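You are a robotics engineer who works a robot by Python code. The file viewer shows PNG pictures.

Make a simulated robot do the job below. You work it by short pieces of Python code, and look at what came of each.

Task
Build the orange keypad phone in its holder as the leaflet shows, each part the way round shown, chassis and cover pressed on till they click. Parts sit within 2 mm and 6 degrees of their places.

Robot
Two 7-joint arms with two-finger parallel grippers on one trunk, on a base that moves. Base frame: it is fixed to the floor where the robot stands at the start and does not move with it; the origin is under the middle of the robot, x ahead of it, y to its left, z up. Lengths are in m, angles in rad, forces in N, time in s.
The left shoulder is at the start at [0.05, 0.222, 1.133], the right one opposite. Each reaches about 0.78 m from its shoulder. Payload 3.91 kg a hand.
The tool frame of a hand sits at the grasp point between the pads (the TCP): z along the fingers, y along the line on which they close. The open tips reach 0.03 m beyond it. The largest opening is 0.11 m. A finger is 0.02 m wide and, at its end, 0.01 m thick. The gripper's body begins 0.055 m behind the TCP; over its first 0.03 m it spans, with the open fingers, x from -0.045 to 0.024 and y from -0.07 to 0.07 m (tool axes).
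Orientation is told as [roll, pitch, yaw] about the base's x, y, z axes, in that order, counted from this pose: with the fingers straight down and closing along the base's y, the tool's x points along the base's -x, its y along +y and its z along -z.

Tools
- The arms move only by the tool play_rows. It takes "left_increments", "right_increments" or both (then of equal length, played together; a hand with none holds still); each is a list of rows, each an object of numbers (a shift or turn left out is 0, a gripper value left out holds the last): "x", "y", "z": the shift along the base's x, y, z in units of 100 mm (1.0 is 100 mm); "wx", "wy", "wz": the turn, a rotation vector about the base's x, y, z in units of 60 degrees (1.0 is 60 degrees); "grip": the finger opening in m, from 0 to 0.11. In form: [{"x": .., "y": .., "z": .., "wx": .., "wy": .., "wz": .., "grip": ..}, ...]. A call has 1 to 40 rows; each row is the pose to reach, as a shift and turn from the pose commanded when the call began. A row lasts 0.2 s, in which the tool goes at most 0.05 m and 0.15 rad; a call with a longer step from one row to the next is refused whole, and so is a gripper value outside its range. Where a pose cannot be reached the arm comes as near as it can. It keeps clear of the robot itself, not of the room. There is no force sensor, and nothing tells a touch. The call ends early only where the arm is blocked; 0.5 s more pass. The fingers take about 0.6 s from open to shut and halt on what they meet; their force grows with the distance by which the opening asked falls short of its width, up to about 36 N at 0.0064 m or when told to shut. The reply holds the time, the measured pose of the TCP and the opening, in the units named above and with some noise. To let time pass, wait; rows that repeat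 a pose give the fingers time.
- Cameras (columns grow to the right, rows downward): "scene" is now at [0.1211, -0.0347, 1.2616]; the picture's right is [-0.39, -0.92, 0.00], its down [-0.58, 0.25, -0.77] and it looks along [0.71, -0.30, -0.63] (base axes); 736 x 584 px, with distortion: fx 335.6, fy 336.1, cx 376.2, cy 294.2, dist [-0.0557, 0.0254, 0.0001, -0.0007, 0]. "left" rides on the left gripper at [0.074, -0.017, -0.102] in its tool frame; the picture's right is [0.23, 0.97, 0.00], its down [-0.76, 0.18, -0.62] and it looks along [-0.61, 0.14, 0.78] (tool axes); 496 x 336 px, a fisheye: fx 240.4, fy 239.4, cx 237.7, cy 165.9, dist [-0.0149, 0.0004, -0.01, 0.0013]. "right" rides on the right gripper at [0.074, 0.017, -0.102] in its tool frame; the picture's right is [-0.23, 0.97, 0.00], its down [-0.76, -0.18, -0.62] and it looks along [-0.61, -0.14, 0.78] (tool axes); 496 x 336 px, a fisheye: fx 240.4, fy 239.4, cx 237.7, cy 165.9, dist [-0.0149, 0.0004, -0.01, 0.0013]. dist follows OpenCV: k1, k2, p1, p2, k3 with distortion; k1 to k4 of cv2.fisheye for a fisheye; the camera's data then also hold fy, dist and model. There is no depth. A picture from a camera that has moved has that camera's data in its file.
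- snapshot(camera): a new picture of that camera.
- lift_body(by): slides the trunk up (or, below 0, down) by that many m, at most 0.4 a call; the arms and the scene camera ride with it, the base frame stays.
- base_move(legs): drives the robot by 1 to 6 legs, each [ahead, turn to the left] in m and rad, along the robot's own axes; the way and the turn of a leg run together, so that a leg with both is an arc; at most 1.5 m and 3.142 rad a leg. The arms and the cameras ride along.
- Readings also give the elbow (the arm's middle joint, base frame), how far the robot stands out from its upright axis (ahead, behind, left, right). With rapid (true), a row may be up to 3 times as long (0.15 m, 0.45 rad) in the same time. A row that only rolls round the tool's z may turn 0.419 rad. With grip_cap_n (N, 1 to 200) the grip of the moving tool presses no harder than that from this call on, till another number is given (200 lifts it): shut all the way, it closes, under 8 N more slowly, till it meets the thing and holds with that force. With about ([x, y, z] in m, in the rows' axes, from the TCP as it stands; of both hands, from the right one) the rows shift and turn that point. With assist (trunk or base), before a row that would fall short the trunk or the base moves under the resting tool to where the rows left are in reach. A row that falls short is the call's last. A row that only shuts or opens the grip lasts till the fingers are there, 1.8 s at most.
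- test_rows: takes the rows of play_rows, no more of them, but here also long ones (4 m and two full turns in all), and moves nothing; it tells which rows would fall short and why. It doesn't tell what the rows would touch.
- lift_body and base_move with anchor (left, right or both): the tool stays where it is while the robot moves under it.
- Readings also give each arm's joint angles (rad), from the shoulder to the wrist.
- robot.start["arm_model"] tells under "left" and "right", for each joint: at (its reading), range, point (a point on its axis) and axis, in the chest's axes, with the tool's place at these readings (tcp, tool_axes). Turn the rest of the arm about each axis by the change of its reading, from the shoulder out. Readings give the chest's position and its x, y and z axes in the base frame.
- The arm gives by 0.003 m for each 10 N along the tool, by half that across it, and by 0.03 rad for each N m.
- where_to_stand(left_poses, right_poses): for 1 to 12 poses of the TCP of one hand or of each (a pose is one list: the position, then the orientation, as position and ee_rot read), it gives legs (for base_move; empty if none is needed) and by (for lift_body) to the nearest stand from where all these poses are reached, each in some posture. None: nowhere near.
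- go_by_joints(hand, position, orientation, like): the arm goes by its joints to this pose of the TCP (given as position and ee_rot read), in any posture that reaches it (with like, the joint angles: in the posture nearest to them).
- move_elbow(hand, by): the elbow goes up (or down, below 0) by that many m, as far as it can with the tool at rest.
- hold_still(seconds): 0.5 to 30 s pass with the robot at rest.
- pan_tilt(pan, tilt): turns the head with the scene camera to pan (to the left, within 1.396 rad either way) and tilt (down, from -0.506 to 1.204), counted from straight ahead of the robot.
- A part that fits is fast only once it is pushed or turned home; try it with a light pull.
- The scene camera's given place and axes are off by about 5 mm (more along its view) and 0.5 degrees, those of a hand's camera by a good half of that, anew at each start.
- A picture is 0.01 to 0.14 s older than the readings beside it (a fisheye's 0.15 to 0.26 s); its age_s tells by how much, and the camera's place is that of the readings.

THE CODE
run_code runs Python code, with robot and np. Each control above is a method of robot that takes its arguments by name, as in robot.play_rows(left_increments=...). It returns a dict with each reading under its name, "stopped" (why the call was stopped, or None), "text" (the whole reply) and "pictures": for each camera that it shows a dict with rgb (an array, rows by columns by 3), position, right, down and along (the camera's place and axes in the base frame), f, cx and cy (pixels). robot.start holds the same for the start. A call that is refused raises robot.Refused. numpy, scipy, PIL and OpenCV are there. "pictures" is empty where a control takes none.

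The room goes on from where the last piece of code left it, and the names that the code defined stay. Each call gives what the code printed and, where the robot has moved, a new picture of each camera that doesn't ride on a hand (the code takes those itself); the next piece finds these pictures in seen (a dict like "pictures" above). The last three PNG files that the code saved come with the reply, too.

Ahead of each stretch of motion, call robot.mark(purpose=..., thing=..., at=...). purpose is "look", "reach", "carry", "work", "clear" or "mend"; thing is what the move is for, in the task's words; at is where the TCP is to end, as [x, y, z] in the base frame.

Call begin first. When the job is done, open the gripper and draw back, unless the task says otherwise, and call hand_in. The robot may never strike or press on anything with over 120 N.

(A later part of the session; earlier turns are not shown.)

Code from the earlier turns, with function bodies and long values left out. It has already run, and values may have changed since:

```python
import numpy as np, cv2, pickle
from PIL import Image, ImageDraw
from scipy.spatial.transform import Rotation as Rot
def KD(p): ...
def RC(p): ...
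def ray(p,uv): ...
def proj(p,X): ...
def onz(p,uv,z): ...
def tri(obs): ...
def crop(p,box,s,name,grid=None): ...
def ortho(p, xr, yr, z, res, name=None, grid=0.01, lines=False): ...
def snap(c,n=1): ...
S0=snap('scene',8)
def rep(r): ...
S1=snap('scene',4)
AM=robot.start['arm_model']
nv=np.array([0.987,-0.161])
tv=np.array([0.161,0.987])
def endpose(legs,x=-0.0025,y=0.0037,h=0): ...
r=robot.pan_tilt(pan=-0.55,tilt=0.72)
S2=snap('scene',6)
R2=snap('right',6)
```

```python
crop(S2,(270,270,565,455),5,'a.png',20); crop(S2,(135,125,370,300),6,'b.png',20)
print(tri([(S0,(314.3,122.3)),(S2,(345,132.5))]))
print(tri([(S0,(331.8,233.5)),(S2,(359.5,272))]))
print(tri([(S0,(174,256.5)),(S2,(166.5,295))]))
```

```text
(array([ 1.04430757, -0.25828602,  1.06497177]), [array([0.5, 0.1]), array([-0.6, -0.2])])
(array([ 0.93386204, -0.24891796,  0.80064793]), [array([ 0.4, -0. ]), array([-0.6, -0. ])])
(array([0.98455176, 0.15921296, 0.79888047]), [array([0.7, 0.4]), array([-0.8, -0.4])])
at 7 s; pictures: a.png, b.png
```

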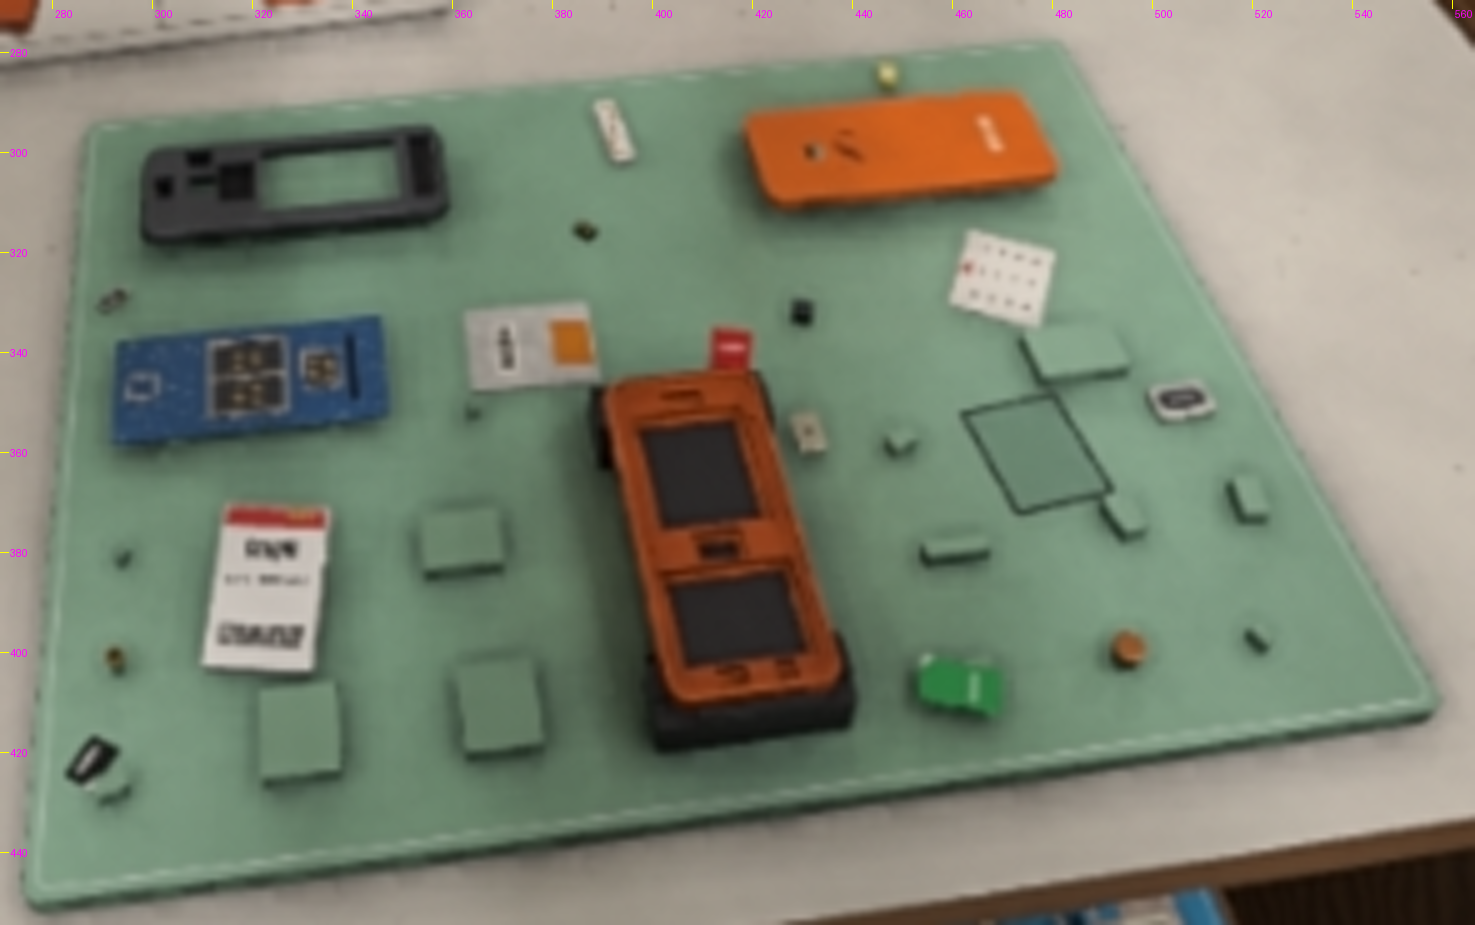

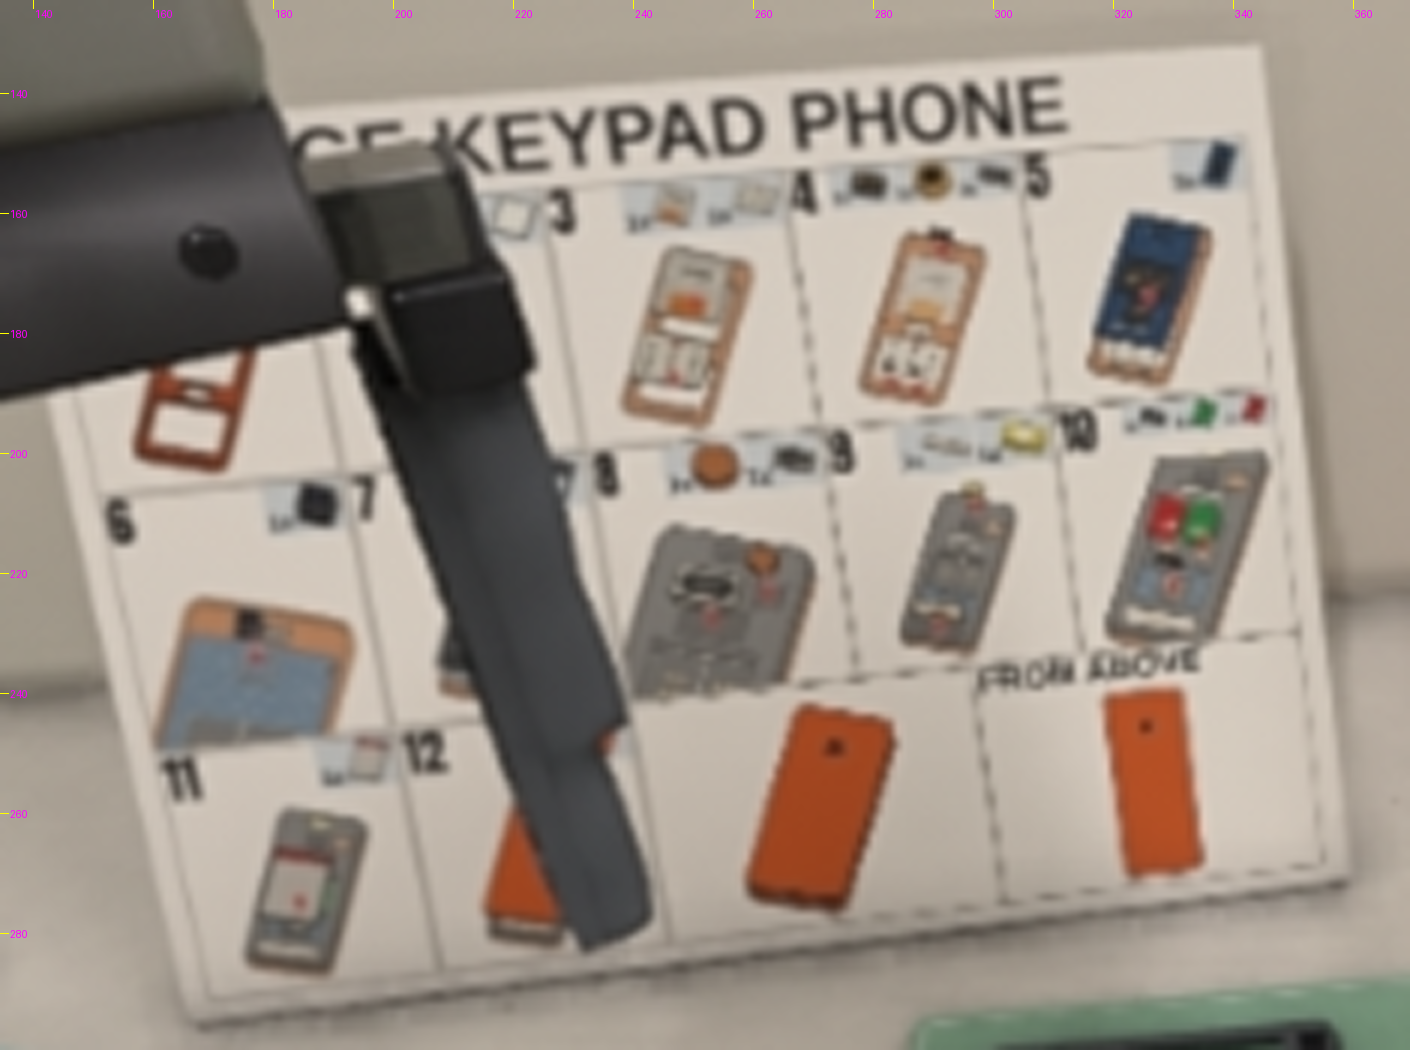

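```python
src2='''
R00=np.diag([-1.,1,-1])
def e2R(e): return Rot.from_euler('xyz',e).as_matrix()@R00
def R2e(R): return Rot.from_matrix(R@R00).as_euler('xyz')
def yawR(y): return e2R([0,0,y])
def mkrows(p0,Rm0,wps,g0=None,v=0.035,w=0.13,ease=True):
    # wps: list of (pos,R,grip or None); smooth timing over the whole polyline
    P=[np.array(p0,float)]+[np.array(a[0],float) for a in wps]; Rs=[Rm0]+[a[1] for a in wps]
    G=[g0]
    for a in wps: G.append(a[2] if len(a)>2 and a[2] is not None else G[-1])
    c=[]
    for i in range(len(wps)):
        vv=wps[i][3] if len(wps[i])>3 else v
        c.append(max(np.linalg.norm(P[i+1]-P[i])/vv,Rot.from_matrix(Rs[i+1]@Rs[i].T).magnitude()/w,1e-3))
    rows=[]
    for i in range(len(wps)):
        n=int(np.ceil(c[i]-1e-6)); n=max(n,1)
        ss=list(np.arange(1,n+1)/n)
        if ease and i==len(wps)-1 and n>=2: ss=ss[:-1]+[1-0.3/n,1.0]
        rv=Rot.from_matrix(Rs[i+1]@Rs[i].T).as_rotvec()
        for s in ss:
            p=P[i]+(P[i+1]-P[i])*s; Rr=Rot.from_rotvec(rv*s).as_matrix()@Rs[i]
            d=(p-P[0])*10; wv=Rot.from_matrix(Rr@Rm0.T).as_rotvec()/(np.pi/3)
            row=dict(x=float(d[0]),y=float(d[1]),z=float(d[2]),wx=float(wv[0]),wy=float(wv[1]),wz=float(wv[2]))
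            if G[i+1] is not None and G[i+1]!=G[i]: row['grip']=float(G[i+1])
            rows.append(row)
    return rows
'''
open('h2.py','w').write(src2); exec(src2)
r=robot.snapshot(camera='right'); print(r.keys())
LAST=r
CMD={h:[np.array(r[h+'_position']),e2R(r[h+'_ee_rot']),0.11] for h in('left','right')} if 'right_position' in r else None
print(CMD)
LB=np.array([0.98455,0.15921,0.7995]); RB=np.array([0.93386,-0.24892,0.8000]); RT=np.array([1.0443,-0.2583,1.065])
lu=(RB-LB)/np.linalg.norm(RB-LB); lv=RT-RB; lv-=lu*(lv@lu); LH=np.linalg.norm(lv); lv/=LH; ln=np.cross(lu,lv); print(lu,lv,ln,LH)
def leaf(p,ur=(0,0.412),vr=(0,0.29),res=0.0003,name=None,off=0):
    U,V=np.meshgrid(np.arange(ur[0],ur[1],res),np.arange(vr[1],vr[0],-res))
    X=LB+U[...,None]*lu+V[...,None]*lv+ln*off
    uv=proj(p,X.reshape(-1,3)).reshape(U.shape+(2,)).astype(np.float32)
    a=cv2.remap(np.clip(p['rgb'],0,255).astype(np.uint8),uv[...,0],uv[...,1],cv2.INTER_CUBIC)
    im=Image.fromarray(a)
    if name: im.save(name)
    return im
leaf(S2,name='a.png')
```

```text
dict_keys(['stopped', 'text', 'taken', 'pictures'])
None
[-0.12325353 -0.99237447  0.00121576] [ 0.38280785 -0.04641462  0.92266128] [-0.91556907  0.11418666  0.3856095 ] 0.28721790662747043
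at 7 s; pictures: a.png
```

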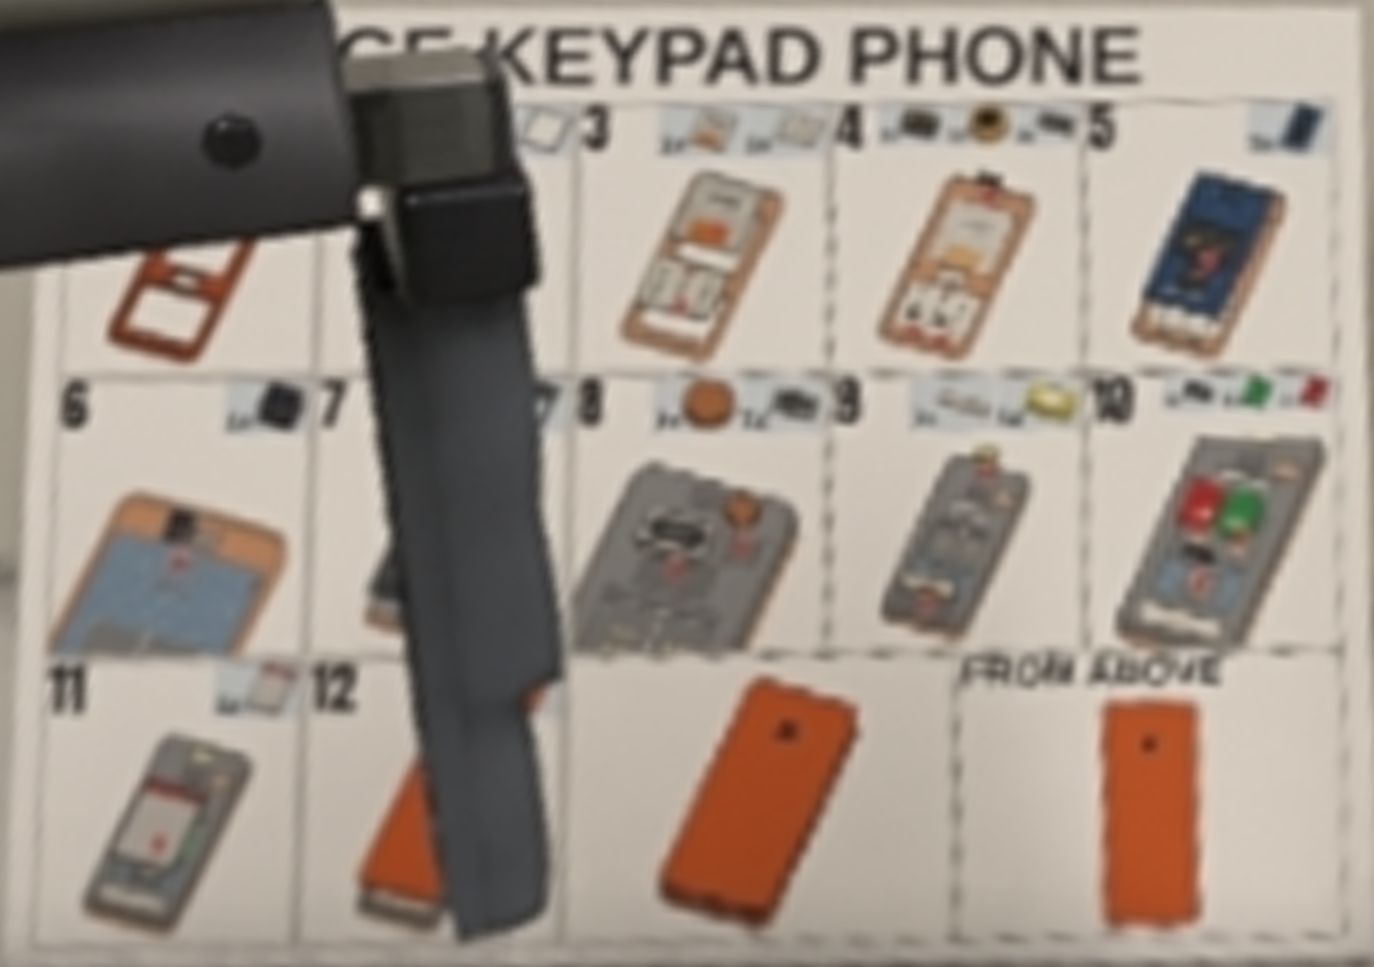

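```python
CMD={'left':[np.array([0.5638,-0.0058,1.1284]),e2R([0,0,0.244]),0.11],'right':[np.array([0.6734,-0.3062,1.0626]),e2R([-0.001,0,0.243]),0.11]}
CAMOFF={'left':np.array([0.074,-0.017,-0.102]),'right':np.array([0.074,0.017,-0.102])}
def leafpose(h,u,v0,d,tilt=10,yaw=0):
    z=-ln*np.cos(np.radians(tilt))-lv*np.sin(np.radians(tilt)); y=-lu; x=np.cross(y,z)
    Rm=Rot.from_rotvec(lv*np.radians(yaw)).as_matrix()@np.stack([x,y,z],1)
    cam=LB+u*lu+v0*lv+d*ln; p=cam-Rm@CAMOFF[h]
    tips=[(p+Rm@np.array([a,b,0.03])-LB)@ln for a in(-.01,.01) for b in(-.065,.065)]
    return p,Rm,min(tips),p-Rm[:,2]*0.19
for h,u,yaw in [('left',0.085,0),('right',0.32,0),('right',0.22,0)]:
    p,Rm,c,wr=leafpose(h,u,0.135,0.168,yaw=yaw)
    sh=np.array([0.228,0.137,1.03]) if h=='left' else np.array([0.336,-0.293,1.03])
    print(h,u,p.round(3),R2e(Rm).round(2),round(c,3),wr.round(3),np.linalg.norm(wr-sh))
    rows=mkrows(CMD[h][0],CMD[h][1],[(p,Rm)])
    print(len(rows),robot.test_rows(**{h+'_increments':rows})['text'])
```

```text
left 0.085 [0.999 0.089 0.996] [-0.   -1.   -0.12] 0.023 [0.84  0.109 1.099] 0.6166806849418196
15 left hand would fall short: row 13, 14, 15 (row 13: joint 7 at its end (1 is at the shoulder); short by 0.005 m and 0.0 rad; no clear posture reaches the last pose from here; it does with the base 0.1 m ahead and 0.0 to the left; with assist the robot looks for a place from which the rows are in reach)
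right 0.32 [ 0.966 -0.178  0.996] [-0.   -1.   -0.12] 0.023 [ 0.807 -0.158  1.099] 0.49485769941785074
11 right hand would fall short: row 9, 10, 11 (row 9: joint 1, 2 at its end (1 is at the shoulder); short by 0.005 m and 0.017 rad; another posture of the arm reaches the last pose; with assist the robot looks for a place from which the rows are in reach)
right 0.22 [ 0.978 -0.079  0.996] [-0.   -1.   -0.12] 0.023 [ 0.819 -0.059  1.099] 0.5415530776890118
13 right hand would fall short: row 9, 10, 11, 12, 13 (row 9: joint 1, 2 at its end (1 is at the shoulder); short by 0.026 m and 0.07 rad; another posture of the arm reaches the last pose; with assist the robot looks for a place from which the rows are in reach)
at 7 s; pictures: scene
```

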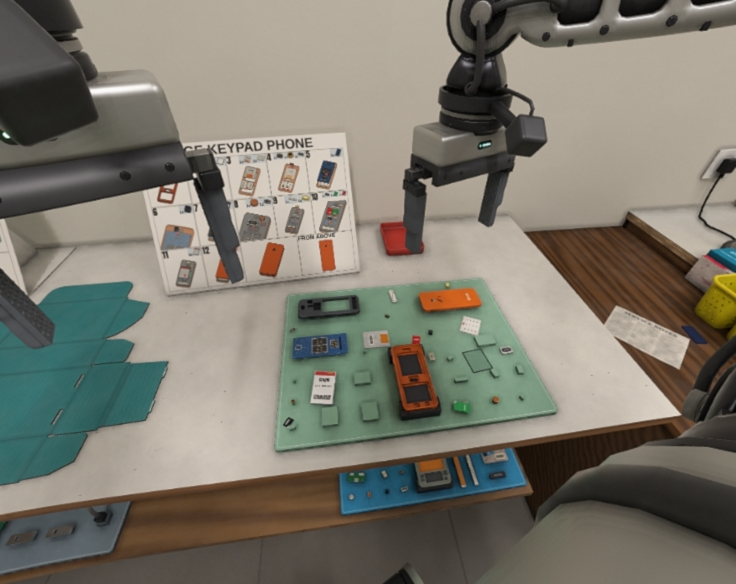

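```python
from scipy.optimize import least_squares
def fk(h,q,chest=None,head=None,all=False):
    m=AM[h]; T=np.eye(4); pts=[]
    for i in range(7):
        a=np.array(m['axis'][i]); a=a/np.linalg.norm(a); p=np.array(m['point'][i])
        pts.append((T@np.r_[p,1])[:3])
        Rr=Rot.from_rotvec(a*(q[i]-m['at'][i])).as_matrix(); A=np.eye(4); A[:3,:3]=Rr; A[:3,3]=p-Rr@p; T=T@A
    Rt=T[:3,:3]@np.array(m['tool_axes']).T; pt=(T@np.r_[m['tcp'],1])[:3]
    if chest is not None:
        Rz=Rot.from_euler('z',head).as_matrix(); pt=Rz@pt+chest; Rt=Rz@Rt; pts=[Rz@x+chest for x in pts]
    return (pt,Rt,pts) if all else (pt,Rt)
CH=np.array([0.2341,-0.0902,1.132]); HD=0.246
qR=np.array(robot.start['right_joint angles']); qL=np.array(robot.start['left_joint angles'])
print(fk('right',qR,CH,HD)[0],R2e(fk('right',qR,CH,HD)[1]))
lim=np.array(AM['right']['range'])
def ik(h,p,Rm,q0,chest,wq=0.003):
    def f(q):
        pt,Rt=fk(h,q,chest,HD)
        return np.r_[(pt-p)*3,Rot.from_matrix(Rt@Rm.T).as_rotvec(),wq*(q-q0)]
    s=least_squares(f,np.clip(q0,lim[:,0]+.03,lim[:,1]-.03),bounds=(lim[:,0]+.02,lim[:,1]-.02))
    return s.x,np.linalg.norm(s.fun[:6])
rng=np.random.default_rng(0)
for dz in (0,-0.1):
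  ch=CH+[0,0,dz]; sols=[]
  for i in range(40):
    q,e=ik('right',np.array([0.64,-0.26,0.87]),yawR(-0.16),rng.uniform(lim[:,0],lim[:,1]),ch,wq=1e-4)
    if e<2e-3: sols.append(np.r_[q,fk('right',q,ch,HD,True)[2][3]])
  sols=np.array(sols); print(dz); print(np.round(sols[np.argsort(sols[:,-1])],2))
```

```text
[ 0.6731912  -0.30542545  1.06192444] [-0.00153002  0.00043724  0.24557007]
0
[[ 0.42  0.84 -0.43  2.15  1.04 -1.99  1.18  0.49 -0.48  0.95]
 [ 0.42  0.84 -0.43  2.15  1.04 -1.99  1.18  0.49 -0.48  0.95]
 [ 0.42  0.84 -0.43  2.15  1.04 -1.99  1.18  0.49 -0.48  0.95]
 [ 0.49  0.93 -0.55  2.15 -2.03  1.9  -1.91  0.49 -0.49  0.98]
 [ 0.51  0.95 -0.57  2.15  1.12 -1.88  1.24  0.49 -0.5   0.98]
 [ 0.79  1.1  -0.93  2.15  1.25 -1.68  1.33  0.51 -0.52  1.04]
 [ 0.92  1.14 -1.09  2.15 -1.85  1.61 -1.79  0.51 -0.52  1.05]
 [ 0.94  1.14 -1.11  2.15  1.29 -1.6   1.35  0.52 -0.52  1.06]
 [ 0.97  1.15 -1.15  2.15 -1.84  1.59 -1.79  0.52 -0.52  1.06]
 [ 1.32  1.18 -1.55  2.15  1.37 -1.45  1.39  0.53 -0.52  1.1 ]
 [ 1.41  1.18 -1.65  2.15  1.39 -1.41  1.39  0.53 -0.52  1.11]
 [ 1.84  1.12 -2.15  2.15 -1.66  1.22 -1.72  0.54 -0.51  1.16]
 [-1.13  2.09  0.78  2.15  1.53 -1.12  1.43  0.54 -0.5   1.19]
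 [-1.03  2.15  0.64  2.15 -1.57  1.03 -1.71  0.55 -0.49  1.21]
 [ 2.15  0.96 -2.55  2.15  1.59 -1.    1.43  0.55 -0.49  1.22]
 [ 2.15  0.96 -2.55  2.15  1.59 -1.    1.43  0.55 -0.49  1.22]
 [-0.95  2.22  0.53  2.15 -1.52  0.95 -1.71  0.55 -0.48  1.23]
 [-0.78  2.53  0.22  2.15 -1.29  0.61 -1.79  0.56 -0.41  1.29]]
-0.1
[[ 0.92  1.04 -0.69  2.18 -1.67  1.99 -1.76  0.53 -0.5   0.95]
 [ 0.92  1.04 -0.69  2.18  1.47 -1.99  1.39  0.53 -0.5   0.95]
 [ 0.92  1.04 -0.69  2.18  1.47 -1.99  1.39  0.53 -0.5   0.95]
 [ 0.92  1.04 -0.69  2.18  1.47 -1.99  1.39  0.53 -0.5   0.95]
 [ 0.92  1.04 -0.69  2.18  1.47 -1.99  1.39  0.53 -0.5   0.95]
 [ 0.92  1.04 -0.69  2.18  1.47 -1.99  1.39  0.53 -0.5   0.95]
 [ 0.92  1.04 -0.69  2.18  1.47 -1.99  1.39  0.53 -0.5   0.95]
 [ 1.1   1.12 -0.92  2.18 -1.61  1.87 -1.75  0.53 -0.51  0.98]
 [ 1.51  1.19 -1.4   2.18 -1.52  1.68 -1.75  0.53 -0.52  1.03]
 [ 1.79  1.19 -1.71  2.18  1.67 -1.58  1.39  0.52 -0.52  1.06]
 [ 1.79  1.19 -1.71  2.18 -1.47  1.58 -1.76  0.52 -0.52  1.06]
 [ 1.8   1.19 -1.72  2.18  1.67 -1.57  1.39  0.52 -0.52  1.06]
 [ 1.86  1.19 -1.8   2.18  1.68 -1.55  1.38  0.52 -0.52  1.06]
 [ 1.94  1.18 -1.88  2.18  1.7  -1.52  1.38  0.52 -0.52  1.07]
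 [ 2.2   1.13 -2.18  2.18 -1.38  1.4  -1.78  0.52 -0.52  1.11]
 [ 2.48  0.99 -2.55  2.18  1.87 -1.2   1.31  0.51 -0.5   1.16]
 [ 2.48  0.98 -2.55  2.18 -1.27  1.2  -1.83  0.51 -0.5   1.16]
 [ 2.48  0.98 -2.55  2.18 -1.27  1.2  -1.83  0.51 -0.5   1.16]
 [-0.43  2.54  0.2   2.18  2.21 -0.82  1.08  0.5  -0.43  1.25]
 [-0.43  2.55  0.19  2.18 -0.93  0.81 -2.07  0.5  -0.42  1.25]
 [-0.43  2.55  0.19  2.18 -0.93  0.81 -2.07  0.5  -0.42  1.25]
 [-0.43  2.55  0.19  2.18  2.22 -0.81  1.08  0.49 -0.42  1.25]
 [-0.43  2.55  0.19  2.18  2.22 -0.81  1.08  0.49 -0.42  1.25]]
at 7 s; pictures: none, as the robot has not moved
```

```python
qB=np.array([1.4,1.0,-1.5,1.5,1.4,-1.2,1.0])
for u,d,yaw in [(0.32,0.22,0),(0.32,0.168,0),(0.22,0.168,0),(0.11,0.175,12)]:
    p,Rm,c,wr=leafpose('right',u,0.135,d,yaw=yaw)
    q,e=ik('right',p,Rm,qB,CH); print(u,d,p.round(3),round(c,3),q.round(2),round(e,4),fk('right',q,CH,HD,True)[2][3].round(2))
p,Rm,c,wr=leafpose('right',0.32,0.135,0.22); q1,e=ik('right',p,Rm,qB,CH)
for s in np.linspace(0,1,11):
    pt,Rt,pts=fk('right',qR+(q1-qR)*s,CH,HD,True); print(round(s,1),pt.round(2),Rt[:,2].round(2),pts[3].round(2),pts[5].round(2),round((pt-LB)@ln,2))
```

```text
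0.32 0.22 [ 0.918 -0.172  1.017] 0.075 [ 1.54  0.68 -1.57  1.55  0.57 -1.28  1.4 ] 0.0 [ 0.61 -0.4   1.12]
0.32 0.168 [ 0.966 -0.178  0.996] 0.023 [ 1.52  0.6  -1.6   1.3   0.58 -1.11  1.34] 0.0 [ 0.62 -0.38  1.12]
0.22 0.168 [ 0.978 -0.079  0.996] 0.023 [ 1.57  0.26 -1.7   0.96  0.66 -1.09  1.38] 0.0 [ 0.63 -0.28  1.13]
0.11 0.175 [0.989 0.055 0.998] 0.017 [ 1.53 -0.28 -1.79  0.14  1.04 -0.7   1.  ] 0.018 [ 0.58 -0.13  1.12]
0.0 [ 0.67 -0.31  1.06] [-0. -0. -1.] [ 0.47 -0.51  1.28] [ 0.67 -0.31  1.25] 0.33
0.1 [ 0.7  -0.3   1.07] [ 0.12  0.4  -0.91] [ 0.44 -0.54  1.25] [ 0.68 -0.37  1.25] 0.31
0.2 [ 0.74 -0.29  1.1 ] [ 0.31  0.68 -0.66] [ 0.43 -0.57  1.21] [ 0.68 -0.42  1.22] 0.29
0.3 [ 0.78 -0.31  1.12] [ 0.52  0.79 -0.34] [ 0.42 -0.58  1.17] [ 0.68 -0.46  1.19] 0.26
0.4 [ 0.83 -0.32  1.14] [ 0.69  0.72 -0.07] [ 0.43 -0.58  1.13] [ 0.69 -0.46  1.15] 0.22
0.5 [ 0.87 -0.34  1.13] [0.83 0.56 0.07] [ 0.45 -0.57  1.09] [ 0.71 -0.44  1.11] 0.18
0.6 [ 0.91 -0.33  1.1 ] [0.92 0.39 0.07] [ 0.48 -0.55  1.07] [ 0.73 -0.4   1.09] 0.13
0.7 [ 0.93 -0.29  1.07] [ 0.96  0.27 -0.06] [ 0.52 -0.52  1.06] [ 0.75 -0.34  1.08] 0.1
0.8 [ 0.94 -0.24  1.04] [ 0.95  0.18 -0.24] [ 0.56 -0.48  1.07] [ 0.76 -0.28  1.09] 0.08
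0.9 [ 0.94 -0.2   1.02] [ 0.9   0.07 -0.42] [ 0.59 -0.44  1.09] [ 0.77 -0.21  1.1 ] 0.09
1.0 [ 0.92 -0.17  1.02] [ 0.84 -0.1  -0.54] [ 0.61 -0.4   1.12] [ 0.76 -0.15  1.12] 0.11
at 7 s; pictures: none, as the robot has not moved
```

```python
STATE={}
def upd(r):
    STATE.update({k:v for k,v in r.items() if k!='pictures'})
def meas(h='right'): return np.array(STATE[h+'_position']),e2R(STATE[h+'_ee_rot'])
def go(wps,h='right',v=0.035,w=0.13,pad=0,quiet=False,**kw):
    p0,Rm0,g0=CMD[h]
    rows=mkrows(p0,Rm0,wps,g0,v=v,w=w)
    rows+= [dict(rows[-1]) for i in range(pad)]
    r=robot.play_rows(**{h+'_increments':rows},**kw); upd(r)
    g=g0
    for a in wps:
        if len(a)>2 and a[2] is not None: g=a[2]
    CMD[h]=[np.array(wps[-1][0],float),wps[-1][1],g]
    pm,Rm=meas(h)
    if r['stopped'] or not quiet:
        print('t',r['t'],'stop',r['stopped'],'pos',pm,'err mm',np.round((pm-CMD[h][0])*1000,1),'rot',r[h+'_ee_rot'],'rerr',np.round(Rot.from_matrix(Rm@CMD[h][1].T).as_rotvec(),3),'gap',r[h+'_finger_gap'],'q',np.round(r[h+'_joint angles'],2),'chest',r['chest position'])
    if r['stopped']: print(r['text'])
    return r
def test(wps,h='right',**kw):
    p0,Rm0,g0=CMD[h]; return robot.test_rows(**{h+'_increments':mkrows(p0,Rm0,wps,g0,**kw)})['text']
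wl=[(np.array([0.47,0.24,1.13]),yawR(0.6))]
print(test(wl,'left'))
robot.mark(purpose='clear',thing='left hand, out of the way of the leaflet and mat',at=[0.47,0.24,1.13])
go(wl,'left',v=0.045)
p,Rm,c,wr=leafpose('right',0.315,0.135,0.20); q1,e=ik('right',p,Rm,qB,CH)
robot.mark(purpose='look',thing='leaflet',at=p.tolist())
r=robot.go_by_joints(hand='right',position=p.tolist(),orientation=R2e(Rm).tolist(),like=q1.tolist()); upd(r); rep(r); print(r['right_joint angles'])
CMD['right']=[p,Rm,0.11]
LF1=snap('right',6); crop(LF1,(0,0,496,336),2,'a.png',50); leaf(LF1,name='b.png')
```

```text
every row is in reach
t 9.4 stop None pos [0.4688 0.2427 1.1289] err mm [-1.2  2.7 -1.1] rot [-0.002, -0.004, 0.604] rerr [ 0.001 -0.004  0.004] gap 0.1099 q [ 2.07  1.16 -1.42  2.11 -1.06  1.97 -1.71] chest [0.2341, -0.0912, 1.1308]
{'stopped': None, 't': 14.3, 'left_position': [0.4689, 0.2422, 1.1286], 'left_ee_rot': [0.0, -0.006, 0.604], 'left_finger_gap': 0.1099, 'left_elbow': [0.281, 0.422, 1.1975], 'right_position': [0.9365, -0.1692, 1.0108], 'right_ee_rot': [-0.005, -0.996, -0.121], 'right_finger_gap': 0.1098, 'right_elbow': [0.6181, -0.3886, 1.1238], 'robot x, y, heading': [0.236, -0.0885, 0.246], 'stands out': [0.716, 0.293, 0.551, 0.445], 'chest position': [0.2339, -0.0908, 1.1291], 'head pan, tilt': [-0.548, 0.723]}
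[1.552, 0.632, -1.593, 1.438, 0.59, -1.223, 1.379]
at 14 s; pictures: scene, a.png, b.png
```

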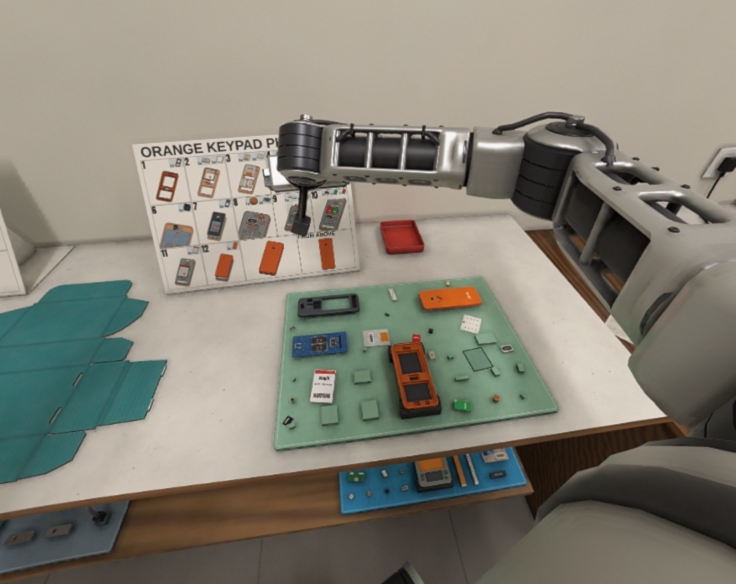

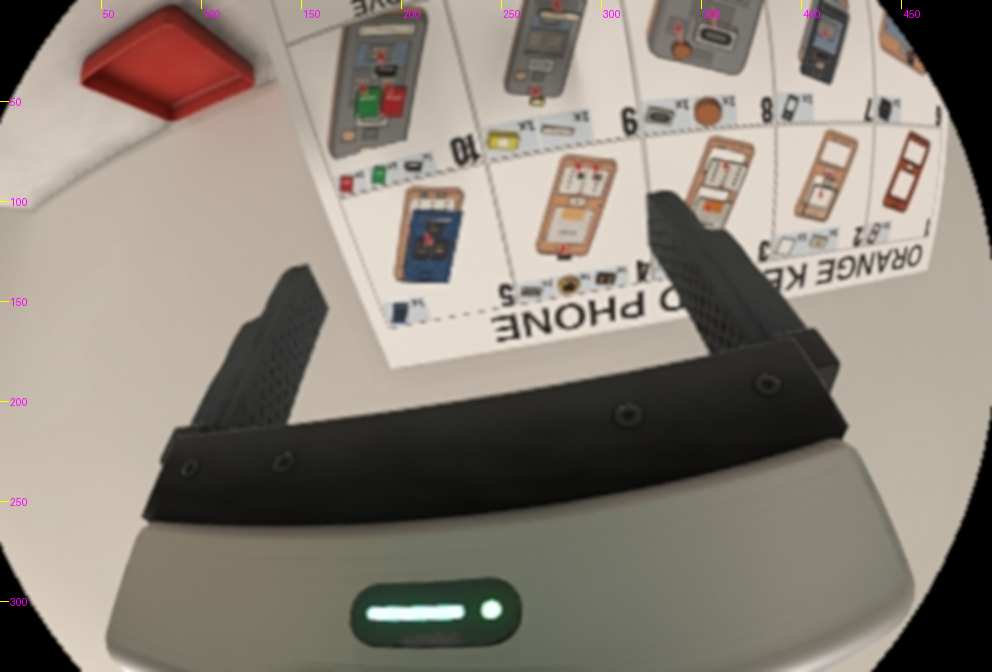

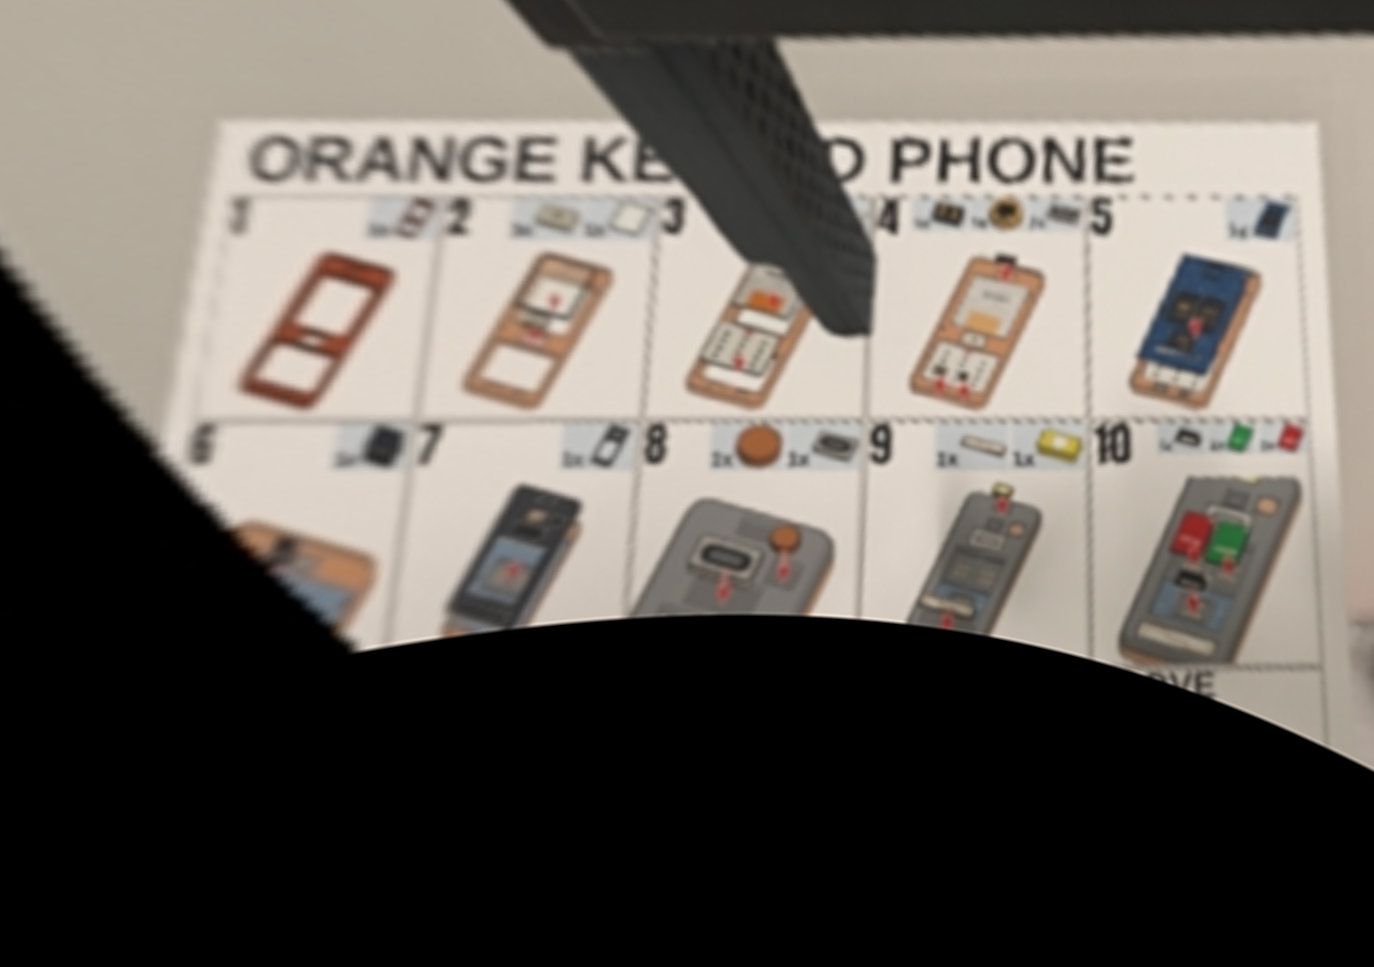

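```python
S3=snap('scene',6)
print({k:v for k,v in LF1.items() if k not in('rgb','all')}); print(S3['position'])
print(tri([(S3,(134,144)),(LF1,(464,134.5))]))
print(tri([(S2,(345,132.5)),(LF1,(195.3,183.5))]))
print(tri([(S0,(314.3,122.3)),(S2,(345,132.5)),(LF1,(195.3,183.5))]))
crop(S3,(125,125,370,300),5,'a.png',20); crop(LF1,(120,0,496,200),4,'b.png',20)
```

```text
{'position': array([ 0.8151, -0.1375,  1.0035]), 'right': array([0.2444, 0.9515, 0.1866]), 'down': array([-0.1299, -0.1585,  0.9788]), 'along': array([ 0.961 , -0.2636,  0.0848]), 'f': 240.4, 'cx': 237.7, 'cy': 165.9, 'fy': 239.4, 'dist': array([-0.0149,  0.0004, -0.01  ,  0.0013]), 'model': 'fisheye', 'age_s': 0.221}
[ 0.3553 -0.1073  1.2541]
(array([1.15311953, 0.14864625, 1.04554003]), [array([-0.5,  1.6]), array([-0.9,  1.6])])
(array([ 1.10531664, -0.27624621,  1.04507565]), [array([1.6, 1. ]), array([2.7, 0.9])])
(array([ 1.10834188, -0.27568042,  1.04710591]), [array([1.3, 1.7]), array([ 0.9, -0.4]), array([4.2, 1.9])])
at 14 s; pictures: a.png, b.png
```

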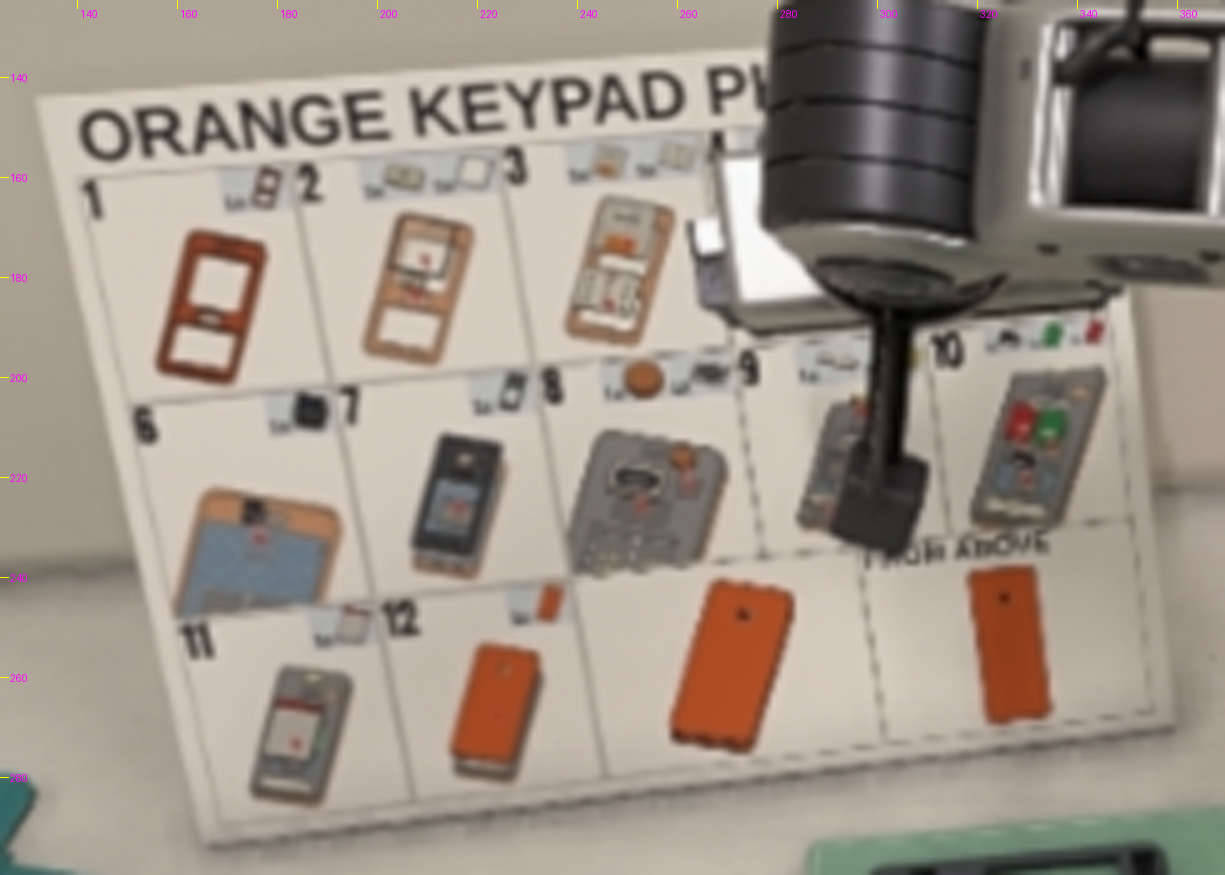

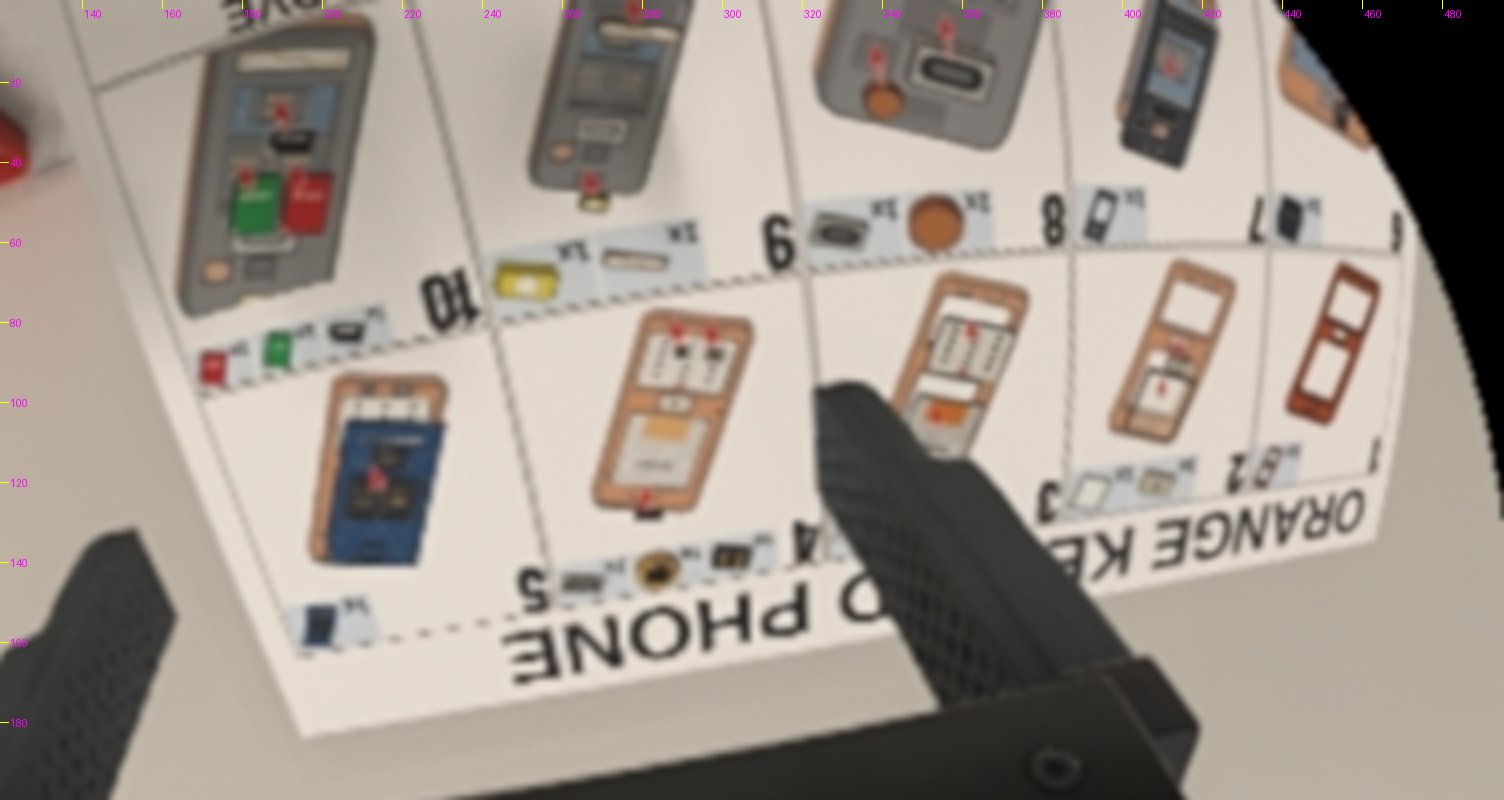

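```python
pairs=[((191,202),(436.7,61.7)),((232.4,198.4),(387,63.2)),((272,194.8),(320.7,68.2)),((310,191.6),(242.5,81.7)),((351.6,229),(143.7,22.5)),((132.5,144.2),(463.5,134.5))]
Xs=[]
for a,b in pairs:
    X,e=tri([(S3,np.array(a)-.5),(LF1,np.array(b)-.5)]); print(X.round(4),e); Xs.append(X)
Xs.append([1.1053,-0.2762,1.045]); Xs=np.array(Xs); c=Xs.mean(0); ln=np.linalg.svd(Xs-c)[2][2]; ln*=np.sign(ln[2]); print(ln,(Xs-c)@ln)
def onpl(p,uv,c,n):
    d=ray(p,uv)[0]; return p['position']+d*((c-p['position'])@n)/(d@n)
LB=onpl(S3,(166,294),c,ln); RB=onpl(S3,(359.5,270.3),c,ln); print(LB,RB,np.linalg.norm(LB-RB))
lu=(RB-LB)/np.linalg.norm(RB-LB); lv=np.cross(ln,lu)
leaf(LF1,(0,0.43),(0.05,0.31),name='a.png')
```

```text
[1.0927 0.0716 0.9385] [array([-0.1,  1.2]), array([-0.3,  1.8])]
[ 1.0865 -0.0124  0.9377] [array([-0.2,  0.7]), array([-0.4,  1.2])]
[ 1.0934 -0.0951  0.9314] [array([-0.3,  0.3]), array([-0.5,  0.6])]
[ 1.0668 -0.1806  0.9373] [array([1.6, 0.7]), array([3.3, 0.9])]
[ 0.9838 -0.2469  0.8758] [array([-0.3,  1.4]), array([-0. ,  3.1])]
[1.1618 0.1542 1.0449] [array([-0.4,  1.2]), array([-0.6,  1.2])]
[-0.8365132   0.12825515  0.53272533] [ 0.00215618 -0.00380585 -0.02357897 -0.0091762   0.01903391  0.01160289
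  0.00376805]
[1.00826679 0.1680271  0.77861126] [ 0.94968079 -0.25430643  0.78829447] 0.4264876221824736
at 14 s; pictures: a.png
```

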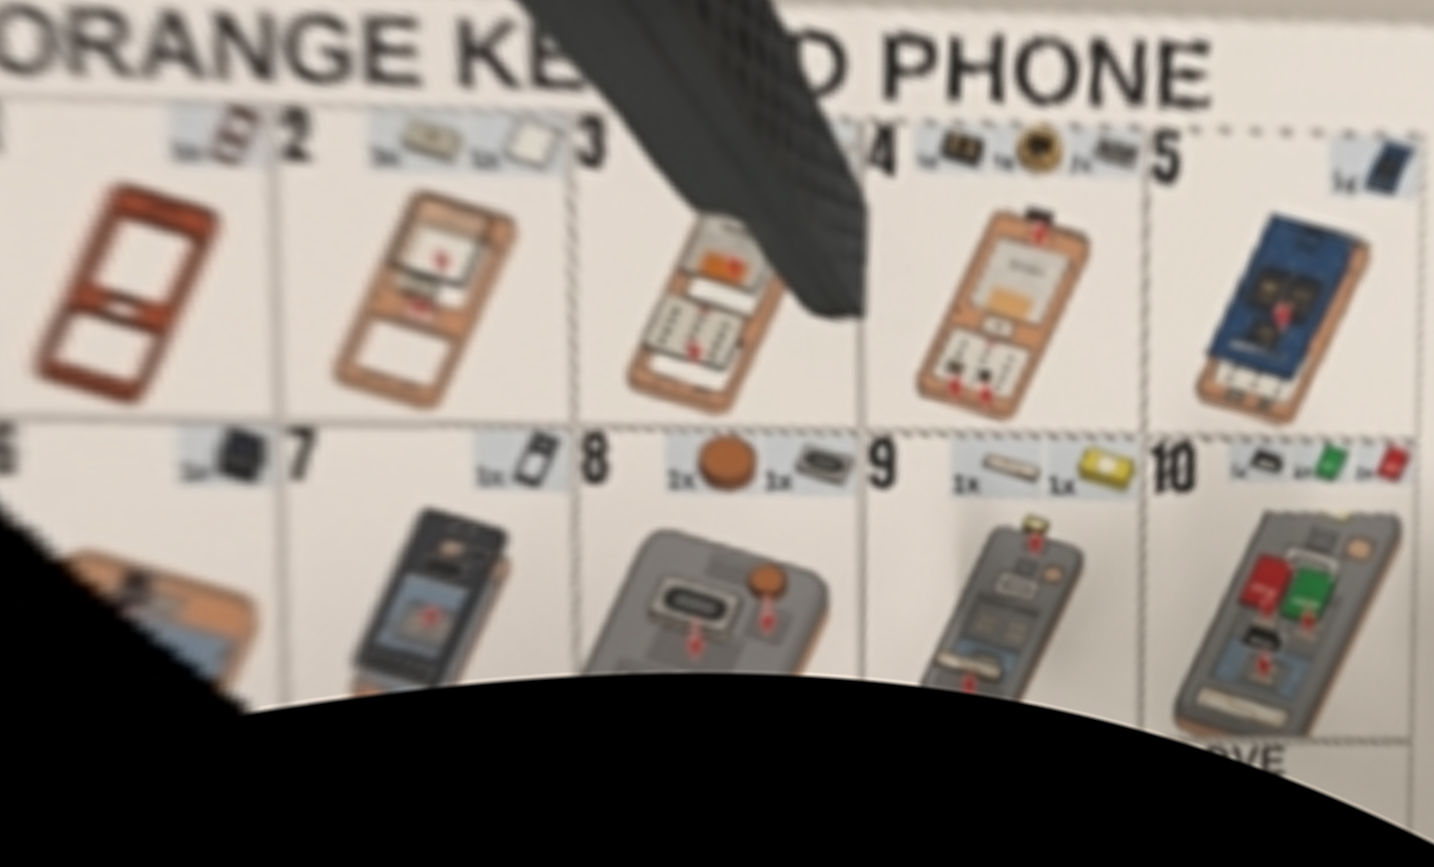

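```python
f=lambda x,y:(x/2.5-.5,y/2.5-.5)
g=lambda x,y:(x/5+270-.5,y/5+270-.5)
for n,a,b in [('lens1',g(963,412),f(501,112)),('lens2',g(1053,394),f(445,113)),('lens3',g(1111,488),f(443,46)),('lens4',g(1022,513),f(501,45)),('reddot',g(966,268),f(450,204)),('led',g(887,74),f(437,346)),('spk',g(1181,400),f(378,93)),('matFL',g(25,905),f(991,66)),('matBL',g(88,124),f(838,421)),('navi',g(808,432),f(590,123)),('cam',g(802,310),f(556,199))]:
    print(n,tri([(S2,a),(R2,b)]))
```

```text
lens1 (array([ 0.65886395, -0.36202478,  0.80211721]), [array([2. , 0.5]), array([1.9, 1.3])])
lens2 (array([ 0.65733626, -0.39663171,  0.80117826]), [array([1.9, 0.3]), array([1.8, 1. ])])
lens3 (array([ 0.61476317, -0.3943621 ,  0.80277848]), [array([2.6, 0.3]), array([2.4, 1.2])])
lens4 (array([ 0.61649879, -0.36119988,  0.80059281]), [array([2. , 0.4]), array([1.8, 1.1])])
reddot (array([ 0.71844421, -0.39647044,  0.80305624]), [array([2.5, 0.6]), array([2.4, 1.6])])
led (array([ 0.82509078, -0.41654597,  0.80676157]), [array([2.5, 1. ]), array([2.3, 1.9])])
spk (array([ 0.63975345, -0.43707493,  0.80373605]), [array([2.1, 0.1]), array([2. , 0.9])])
matFL (array([ 0.58929018, -0.03470244,  0.78684137]), [array([1.9, 1.6]), array([1.2, 1.6])])
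matBL (array([ 0.91102811, -0.09030042,  0.78714148]), [array([2.3, 3. ]), array([1.6, 3.2])])
navi (array([ 0.66789316, -0.30854983,  0.79977499]), [array([2.4, 1. ]), array([2.2, 1.8])])
cam (array([ 0.71768313, -0.32891798,  0.80204274]), [array([2.5, 1.1]), array([2.4, 2. ])])
at 14 s; pictures: none, as the robot has not moved
```

```python
def lmodel(x):
    o=np.array([x[0],x[1],0.787]); u=np.array([np.sin(x[2]),-np.cos(x[2]),0]); fw=np.array([np.cos(x[2]),np.sin(x[2]),0])
    v=fw*np.sin(x[3])+np.array([0,0,np.cos(x[3])]); return o,u,v
def res(x):
    o,u,v=lmodel(x); W,H,m,v1,v2=x[4:9]; col=lambda i:m+(W-2*m)*i/5
    pt=lambda a,b:o+a*u+b*v
    L=dict(LF1); L['position']=LF1['position']+x[9:12]; Rr=Rot.from_rotvec(x[12:15]).as_matrix()
    for k in('right','down','along'): L[k]=Rr@LF1[k]
    r=[]
    for (a,b),X in zip(pairs,[pt(col(1),v1),pt(col(2),v1),pt(col(3),v1),pt(col(4),v1),pt(col(5),v2),pt(0,H)]):
        r+=list(proj(S3,X)[0]-np.array(a)+.5)+list(proj(L,X)[0]-np.array(b)+.5)
    r+=list(proj(S3,pt(0,0))[0]-[166,293.5])+list(proj(S3,pt(W,0))[0]-[359.5,270])+list(proj(S2,pt(W,H))[0]-[345,132])+list(proj(L,pt(W,H))[0]-[195.3,183.5])+list(proj(L,pt(col(5),v1))[0]-[170.2,98.7])
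    return np.r_[r,x[9:12]/0.006,x[12:15]/0.012]
s=least_squares(res,np.r_[1.0,0.165,-0.12,0.5,0.42,0.297,0.01,0.18,0.095,np.zeros(6)]); print(s.x.round(4),np.abs(s.fun).max())
LB,lu,lv=lmodel(s.x); ln=np.cross(lu,lv)
print('now d',(LF1['position']-LB)@ln,(LF1['position']-LB)@lu,(LF1['position']-LB)@lv)
for u,v0,d,tilt,yaw in [(0.35,0.13,0.168,10,0),(0.3,0.14,0.168,10,0),(0.25,0.14,0.168,10,0),(0.25,0.15,0.15,-5,0),(0.21,0.15,0.16,0,0)]:
    p,Rm,c,wr=leafpose('right',u,v0,d,tilt,yaw)
    q,e=ik('right',p,Rm,qB,CH); print(u,d,p.round(3),round(c,3),q.round(2),round(e,4),test([(p,Rm)]))
```

```text
[ 9.991e-01  1.643e-01 -1.110e-01  5.107e-01  4.221e-01  3.015e-01
  8.700e-03  1.835e-01  9.400e-02  3.000e-04  3.300e-03  5.600e-03
 -1.200e-03 -7.400e-03  3.500e-03] 0.9467749692738892
now d 0.2361699006970411 0.32034127871399465 0.11584827828439201
0.35 0.168 [ 1.001 -0.205  0.975] 0.023 [ 1.53  0.55 -1.63  1.03  0.81 -0.96  1.12] 0.0 every row is in reach
0.3 0.168 [ 1.011 -0.156  0.984] 0.023 [ 1.56  0.37 -1.67  0.84  0.86 -0.95  1.11] 0.0 every row is in reach
0.25 0.168 [ 1.017 -0.106  0.984] 0.023 [ 1.56  0.17 -1.71  0.59  0.94 -0.92  1.07] 0.0001 every row is in reach
0.25 0.15 [ 1.035 -0.108  1.017] 0.024 [ 1.56  0.2  -1.75  0.68  0.6  -0.84  1.34] 0.0 every row is in reach
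0.21 0.16 [ 1.032 -0.068  1.011] 0.028 [ 1.56 -0.04 -1.82  0.3   0.9  -0.78  1.13] 0.0002 every row is in reach
at 14 s; pictures: scene
```

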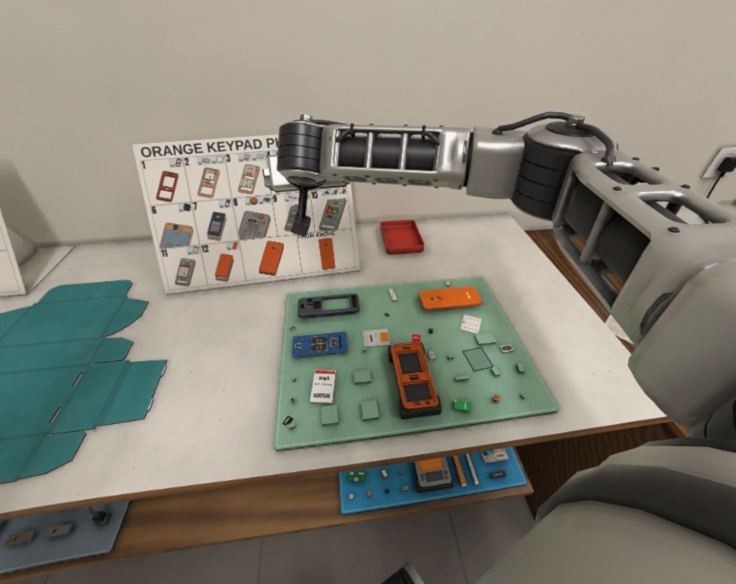

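```python
p,Rm,c,wr=leafpose('right',0.335,0.108,0.156,2,0); print(p,c,test([(p,Rm)]))
robot.mark(purpose='look',thing='leaflet',at=p.tolist())
go([(p,Rm)],v=0.025)
LF2=snap('right',8); crop(LF2,(0,0,496,336),2,'a.png',50); leaf(LF2,(0.245,0.42),(0.09,0.19),0.00012,name='b.png'); leaf(LF2,(0.245,0.42),(0.18,0.28),0.00012,name='c.png')
```

```text
[ 1.00211115 -0.19019683  0.96779596] 0.02114885311046936 every row is in reach
t 15.8 stop None pos [ 1.0026 -0.1905  0.9688] err mm [ 0.5 -0.3  1. ] rot [-0.002, -1.026, -0.112] rerr [-0.001 -0.001 -0.003] gap 0.1098 q [ 1.46  0.54 -1.59  1.08  0.55 -0.95  1.29] chest [0.2339, -0.0909, 1.1291]
at 16 s; pictures: scene, a.png, b.png, c.png
```

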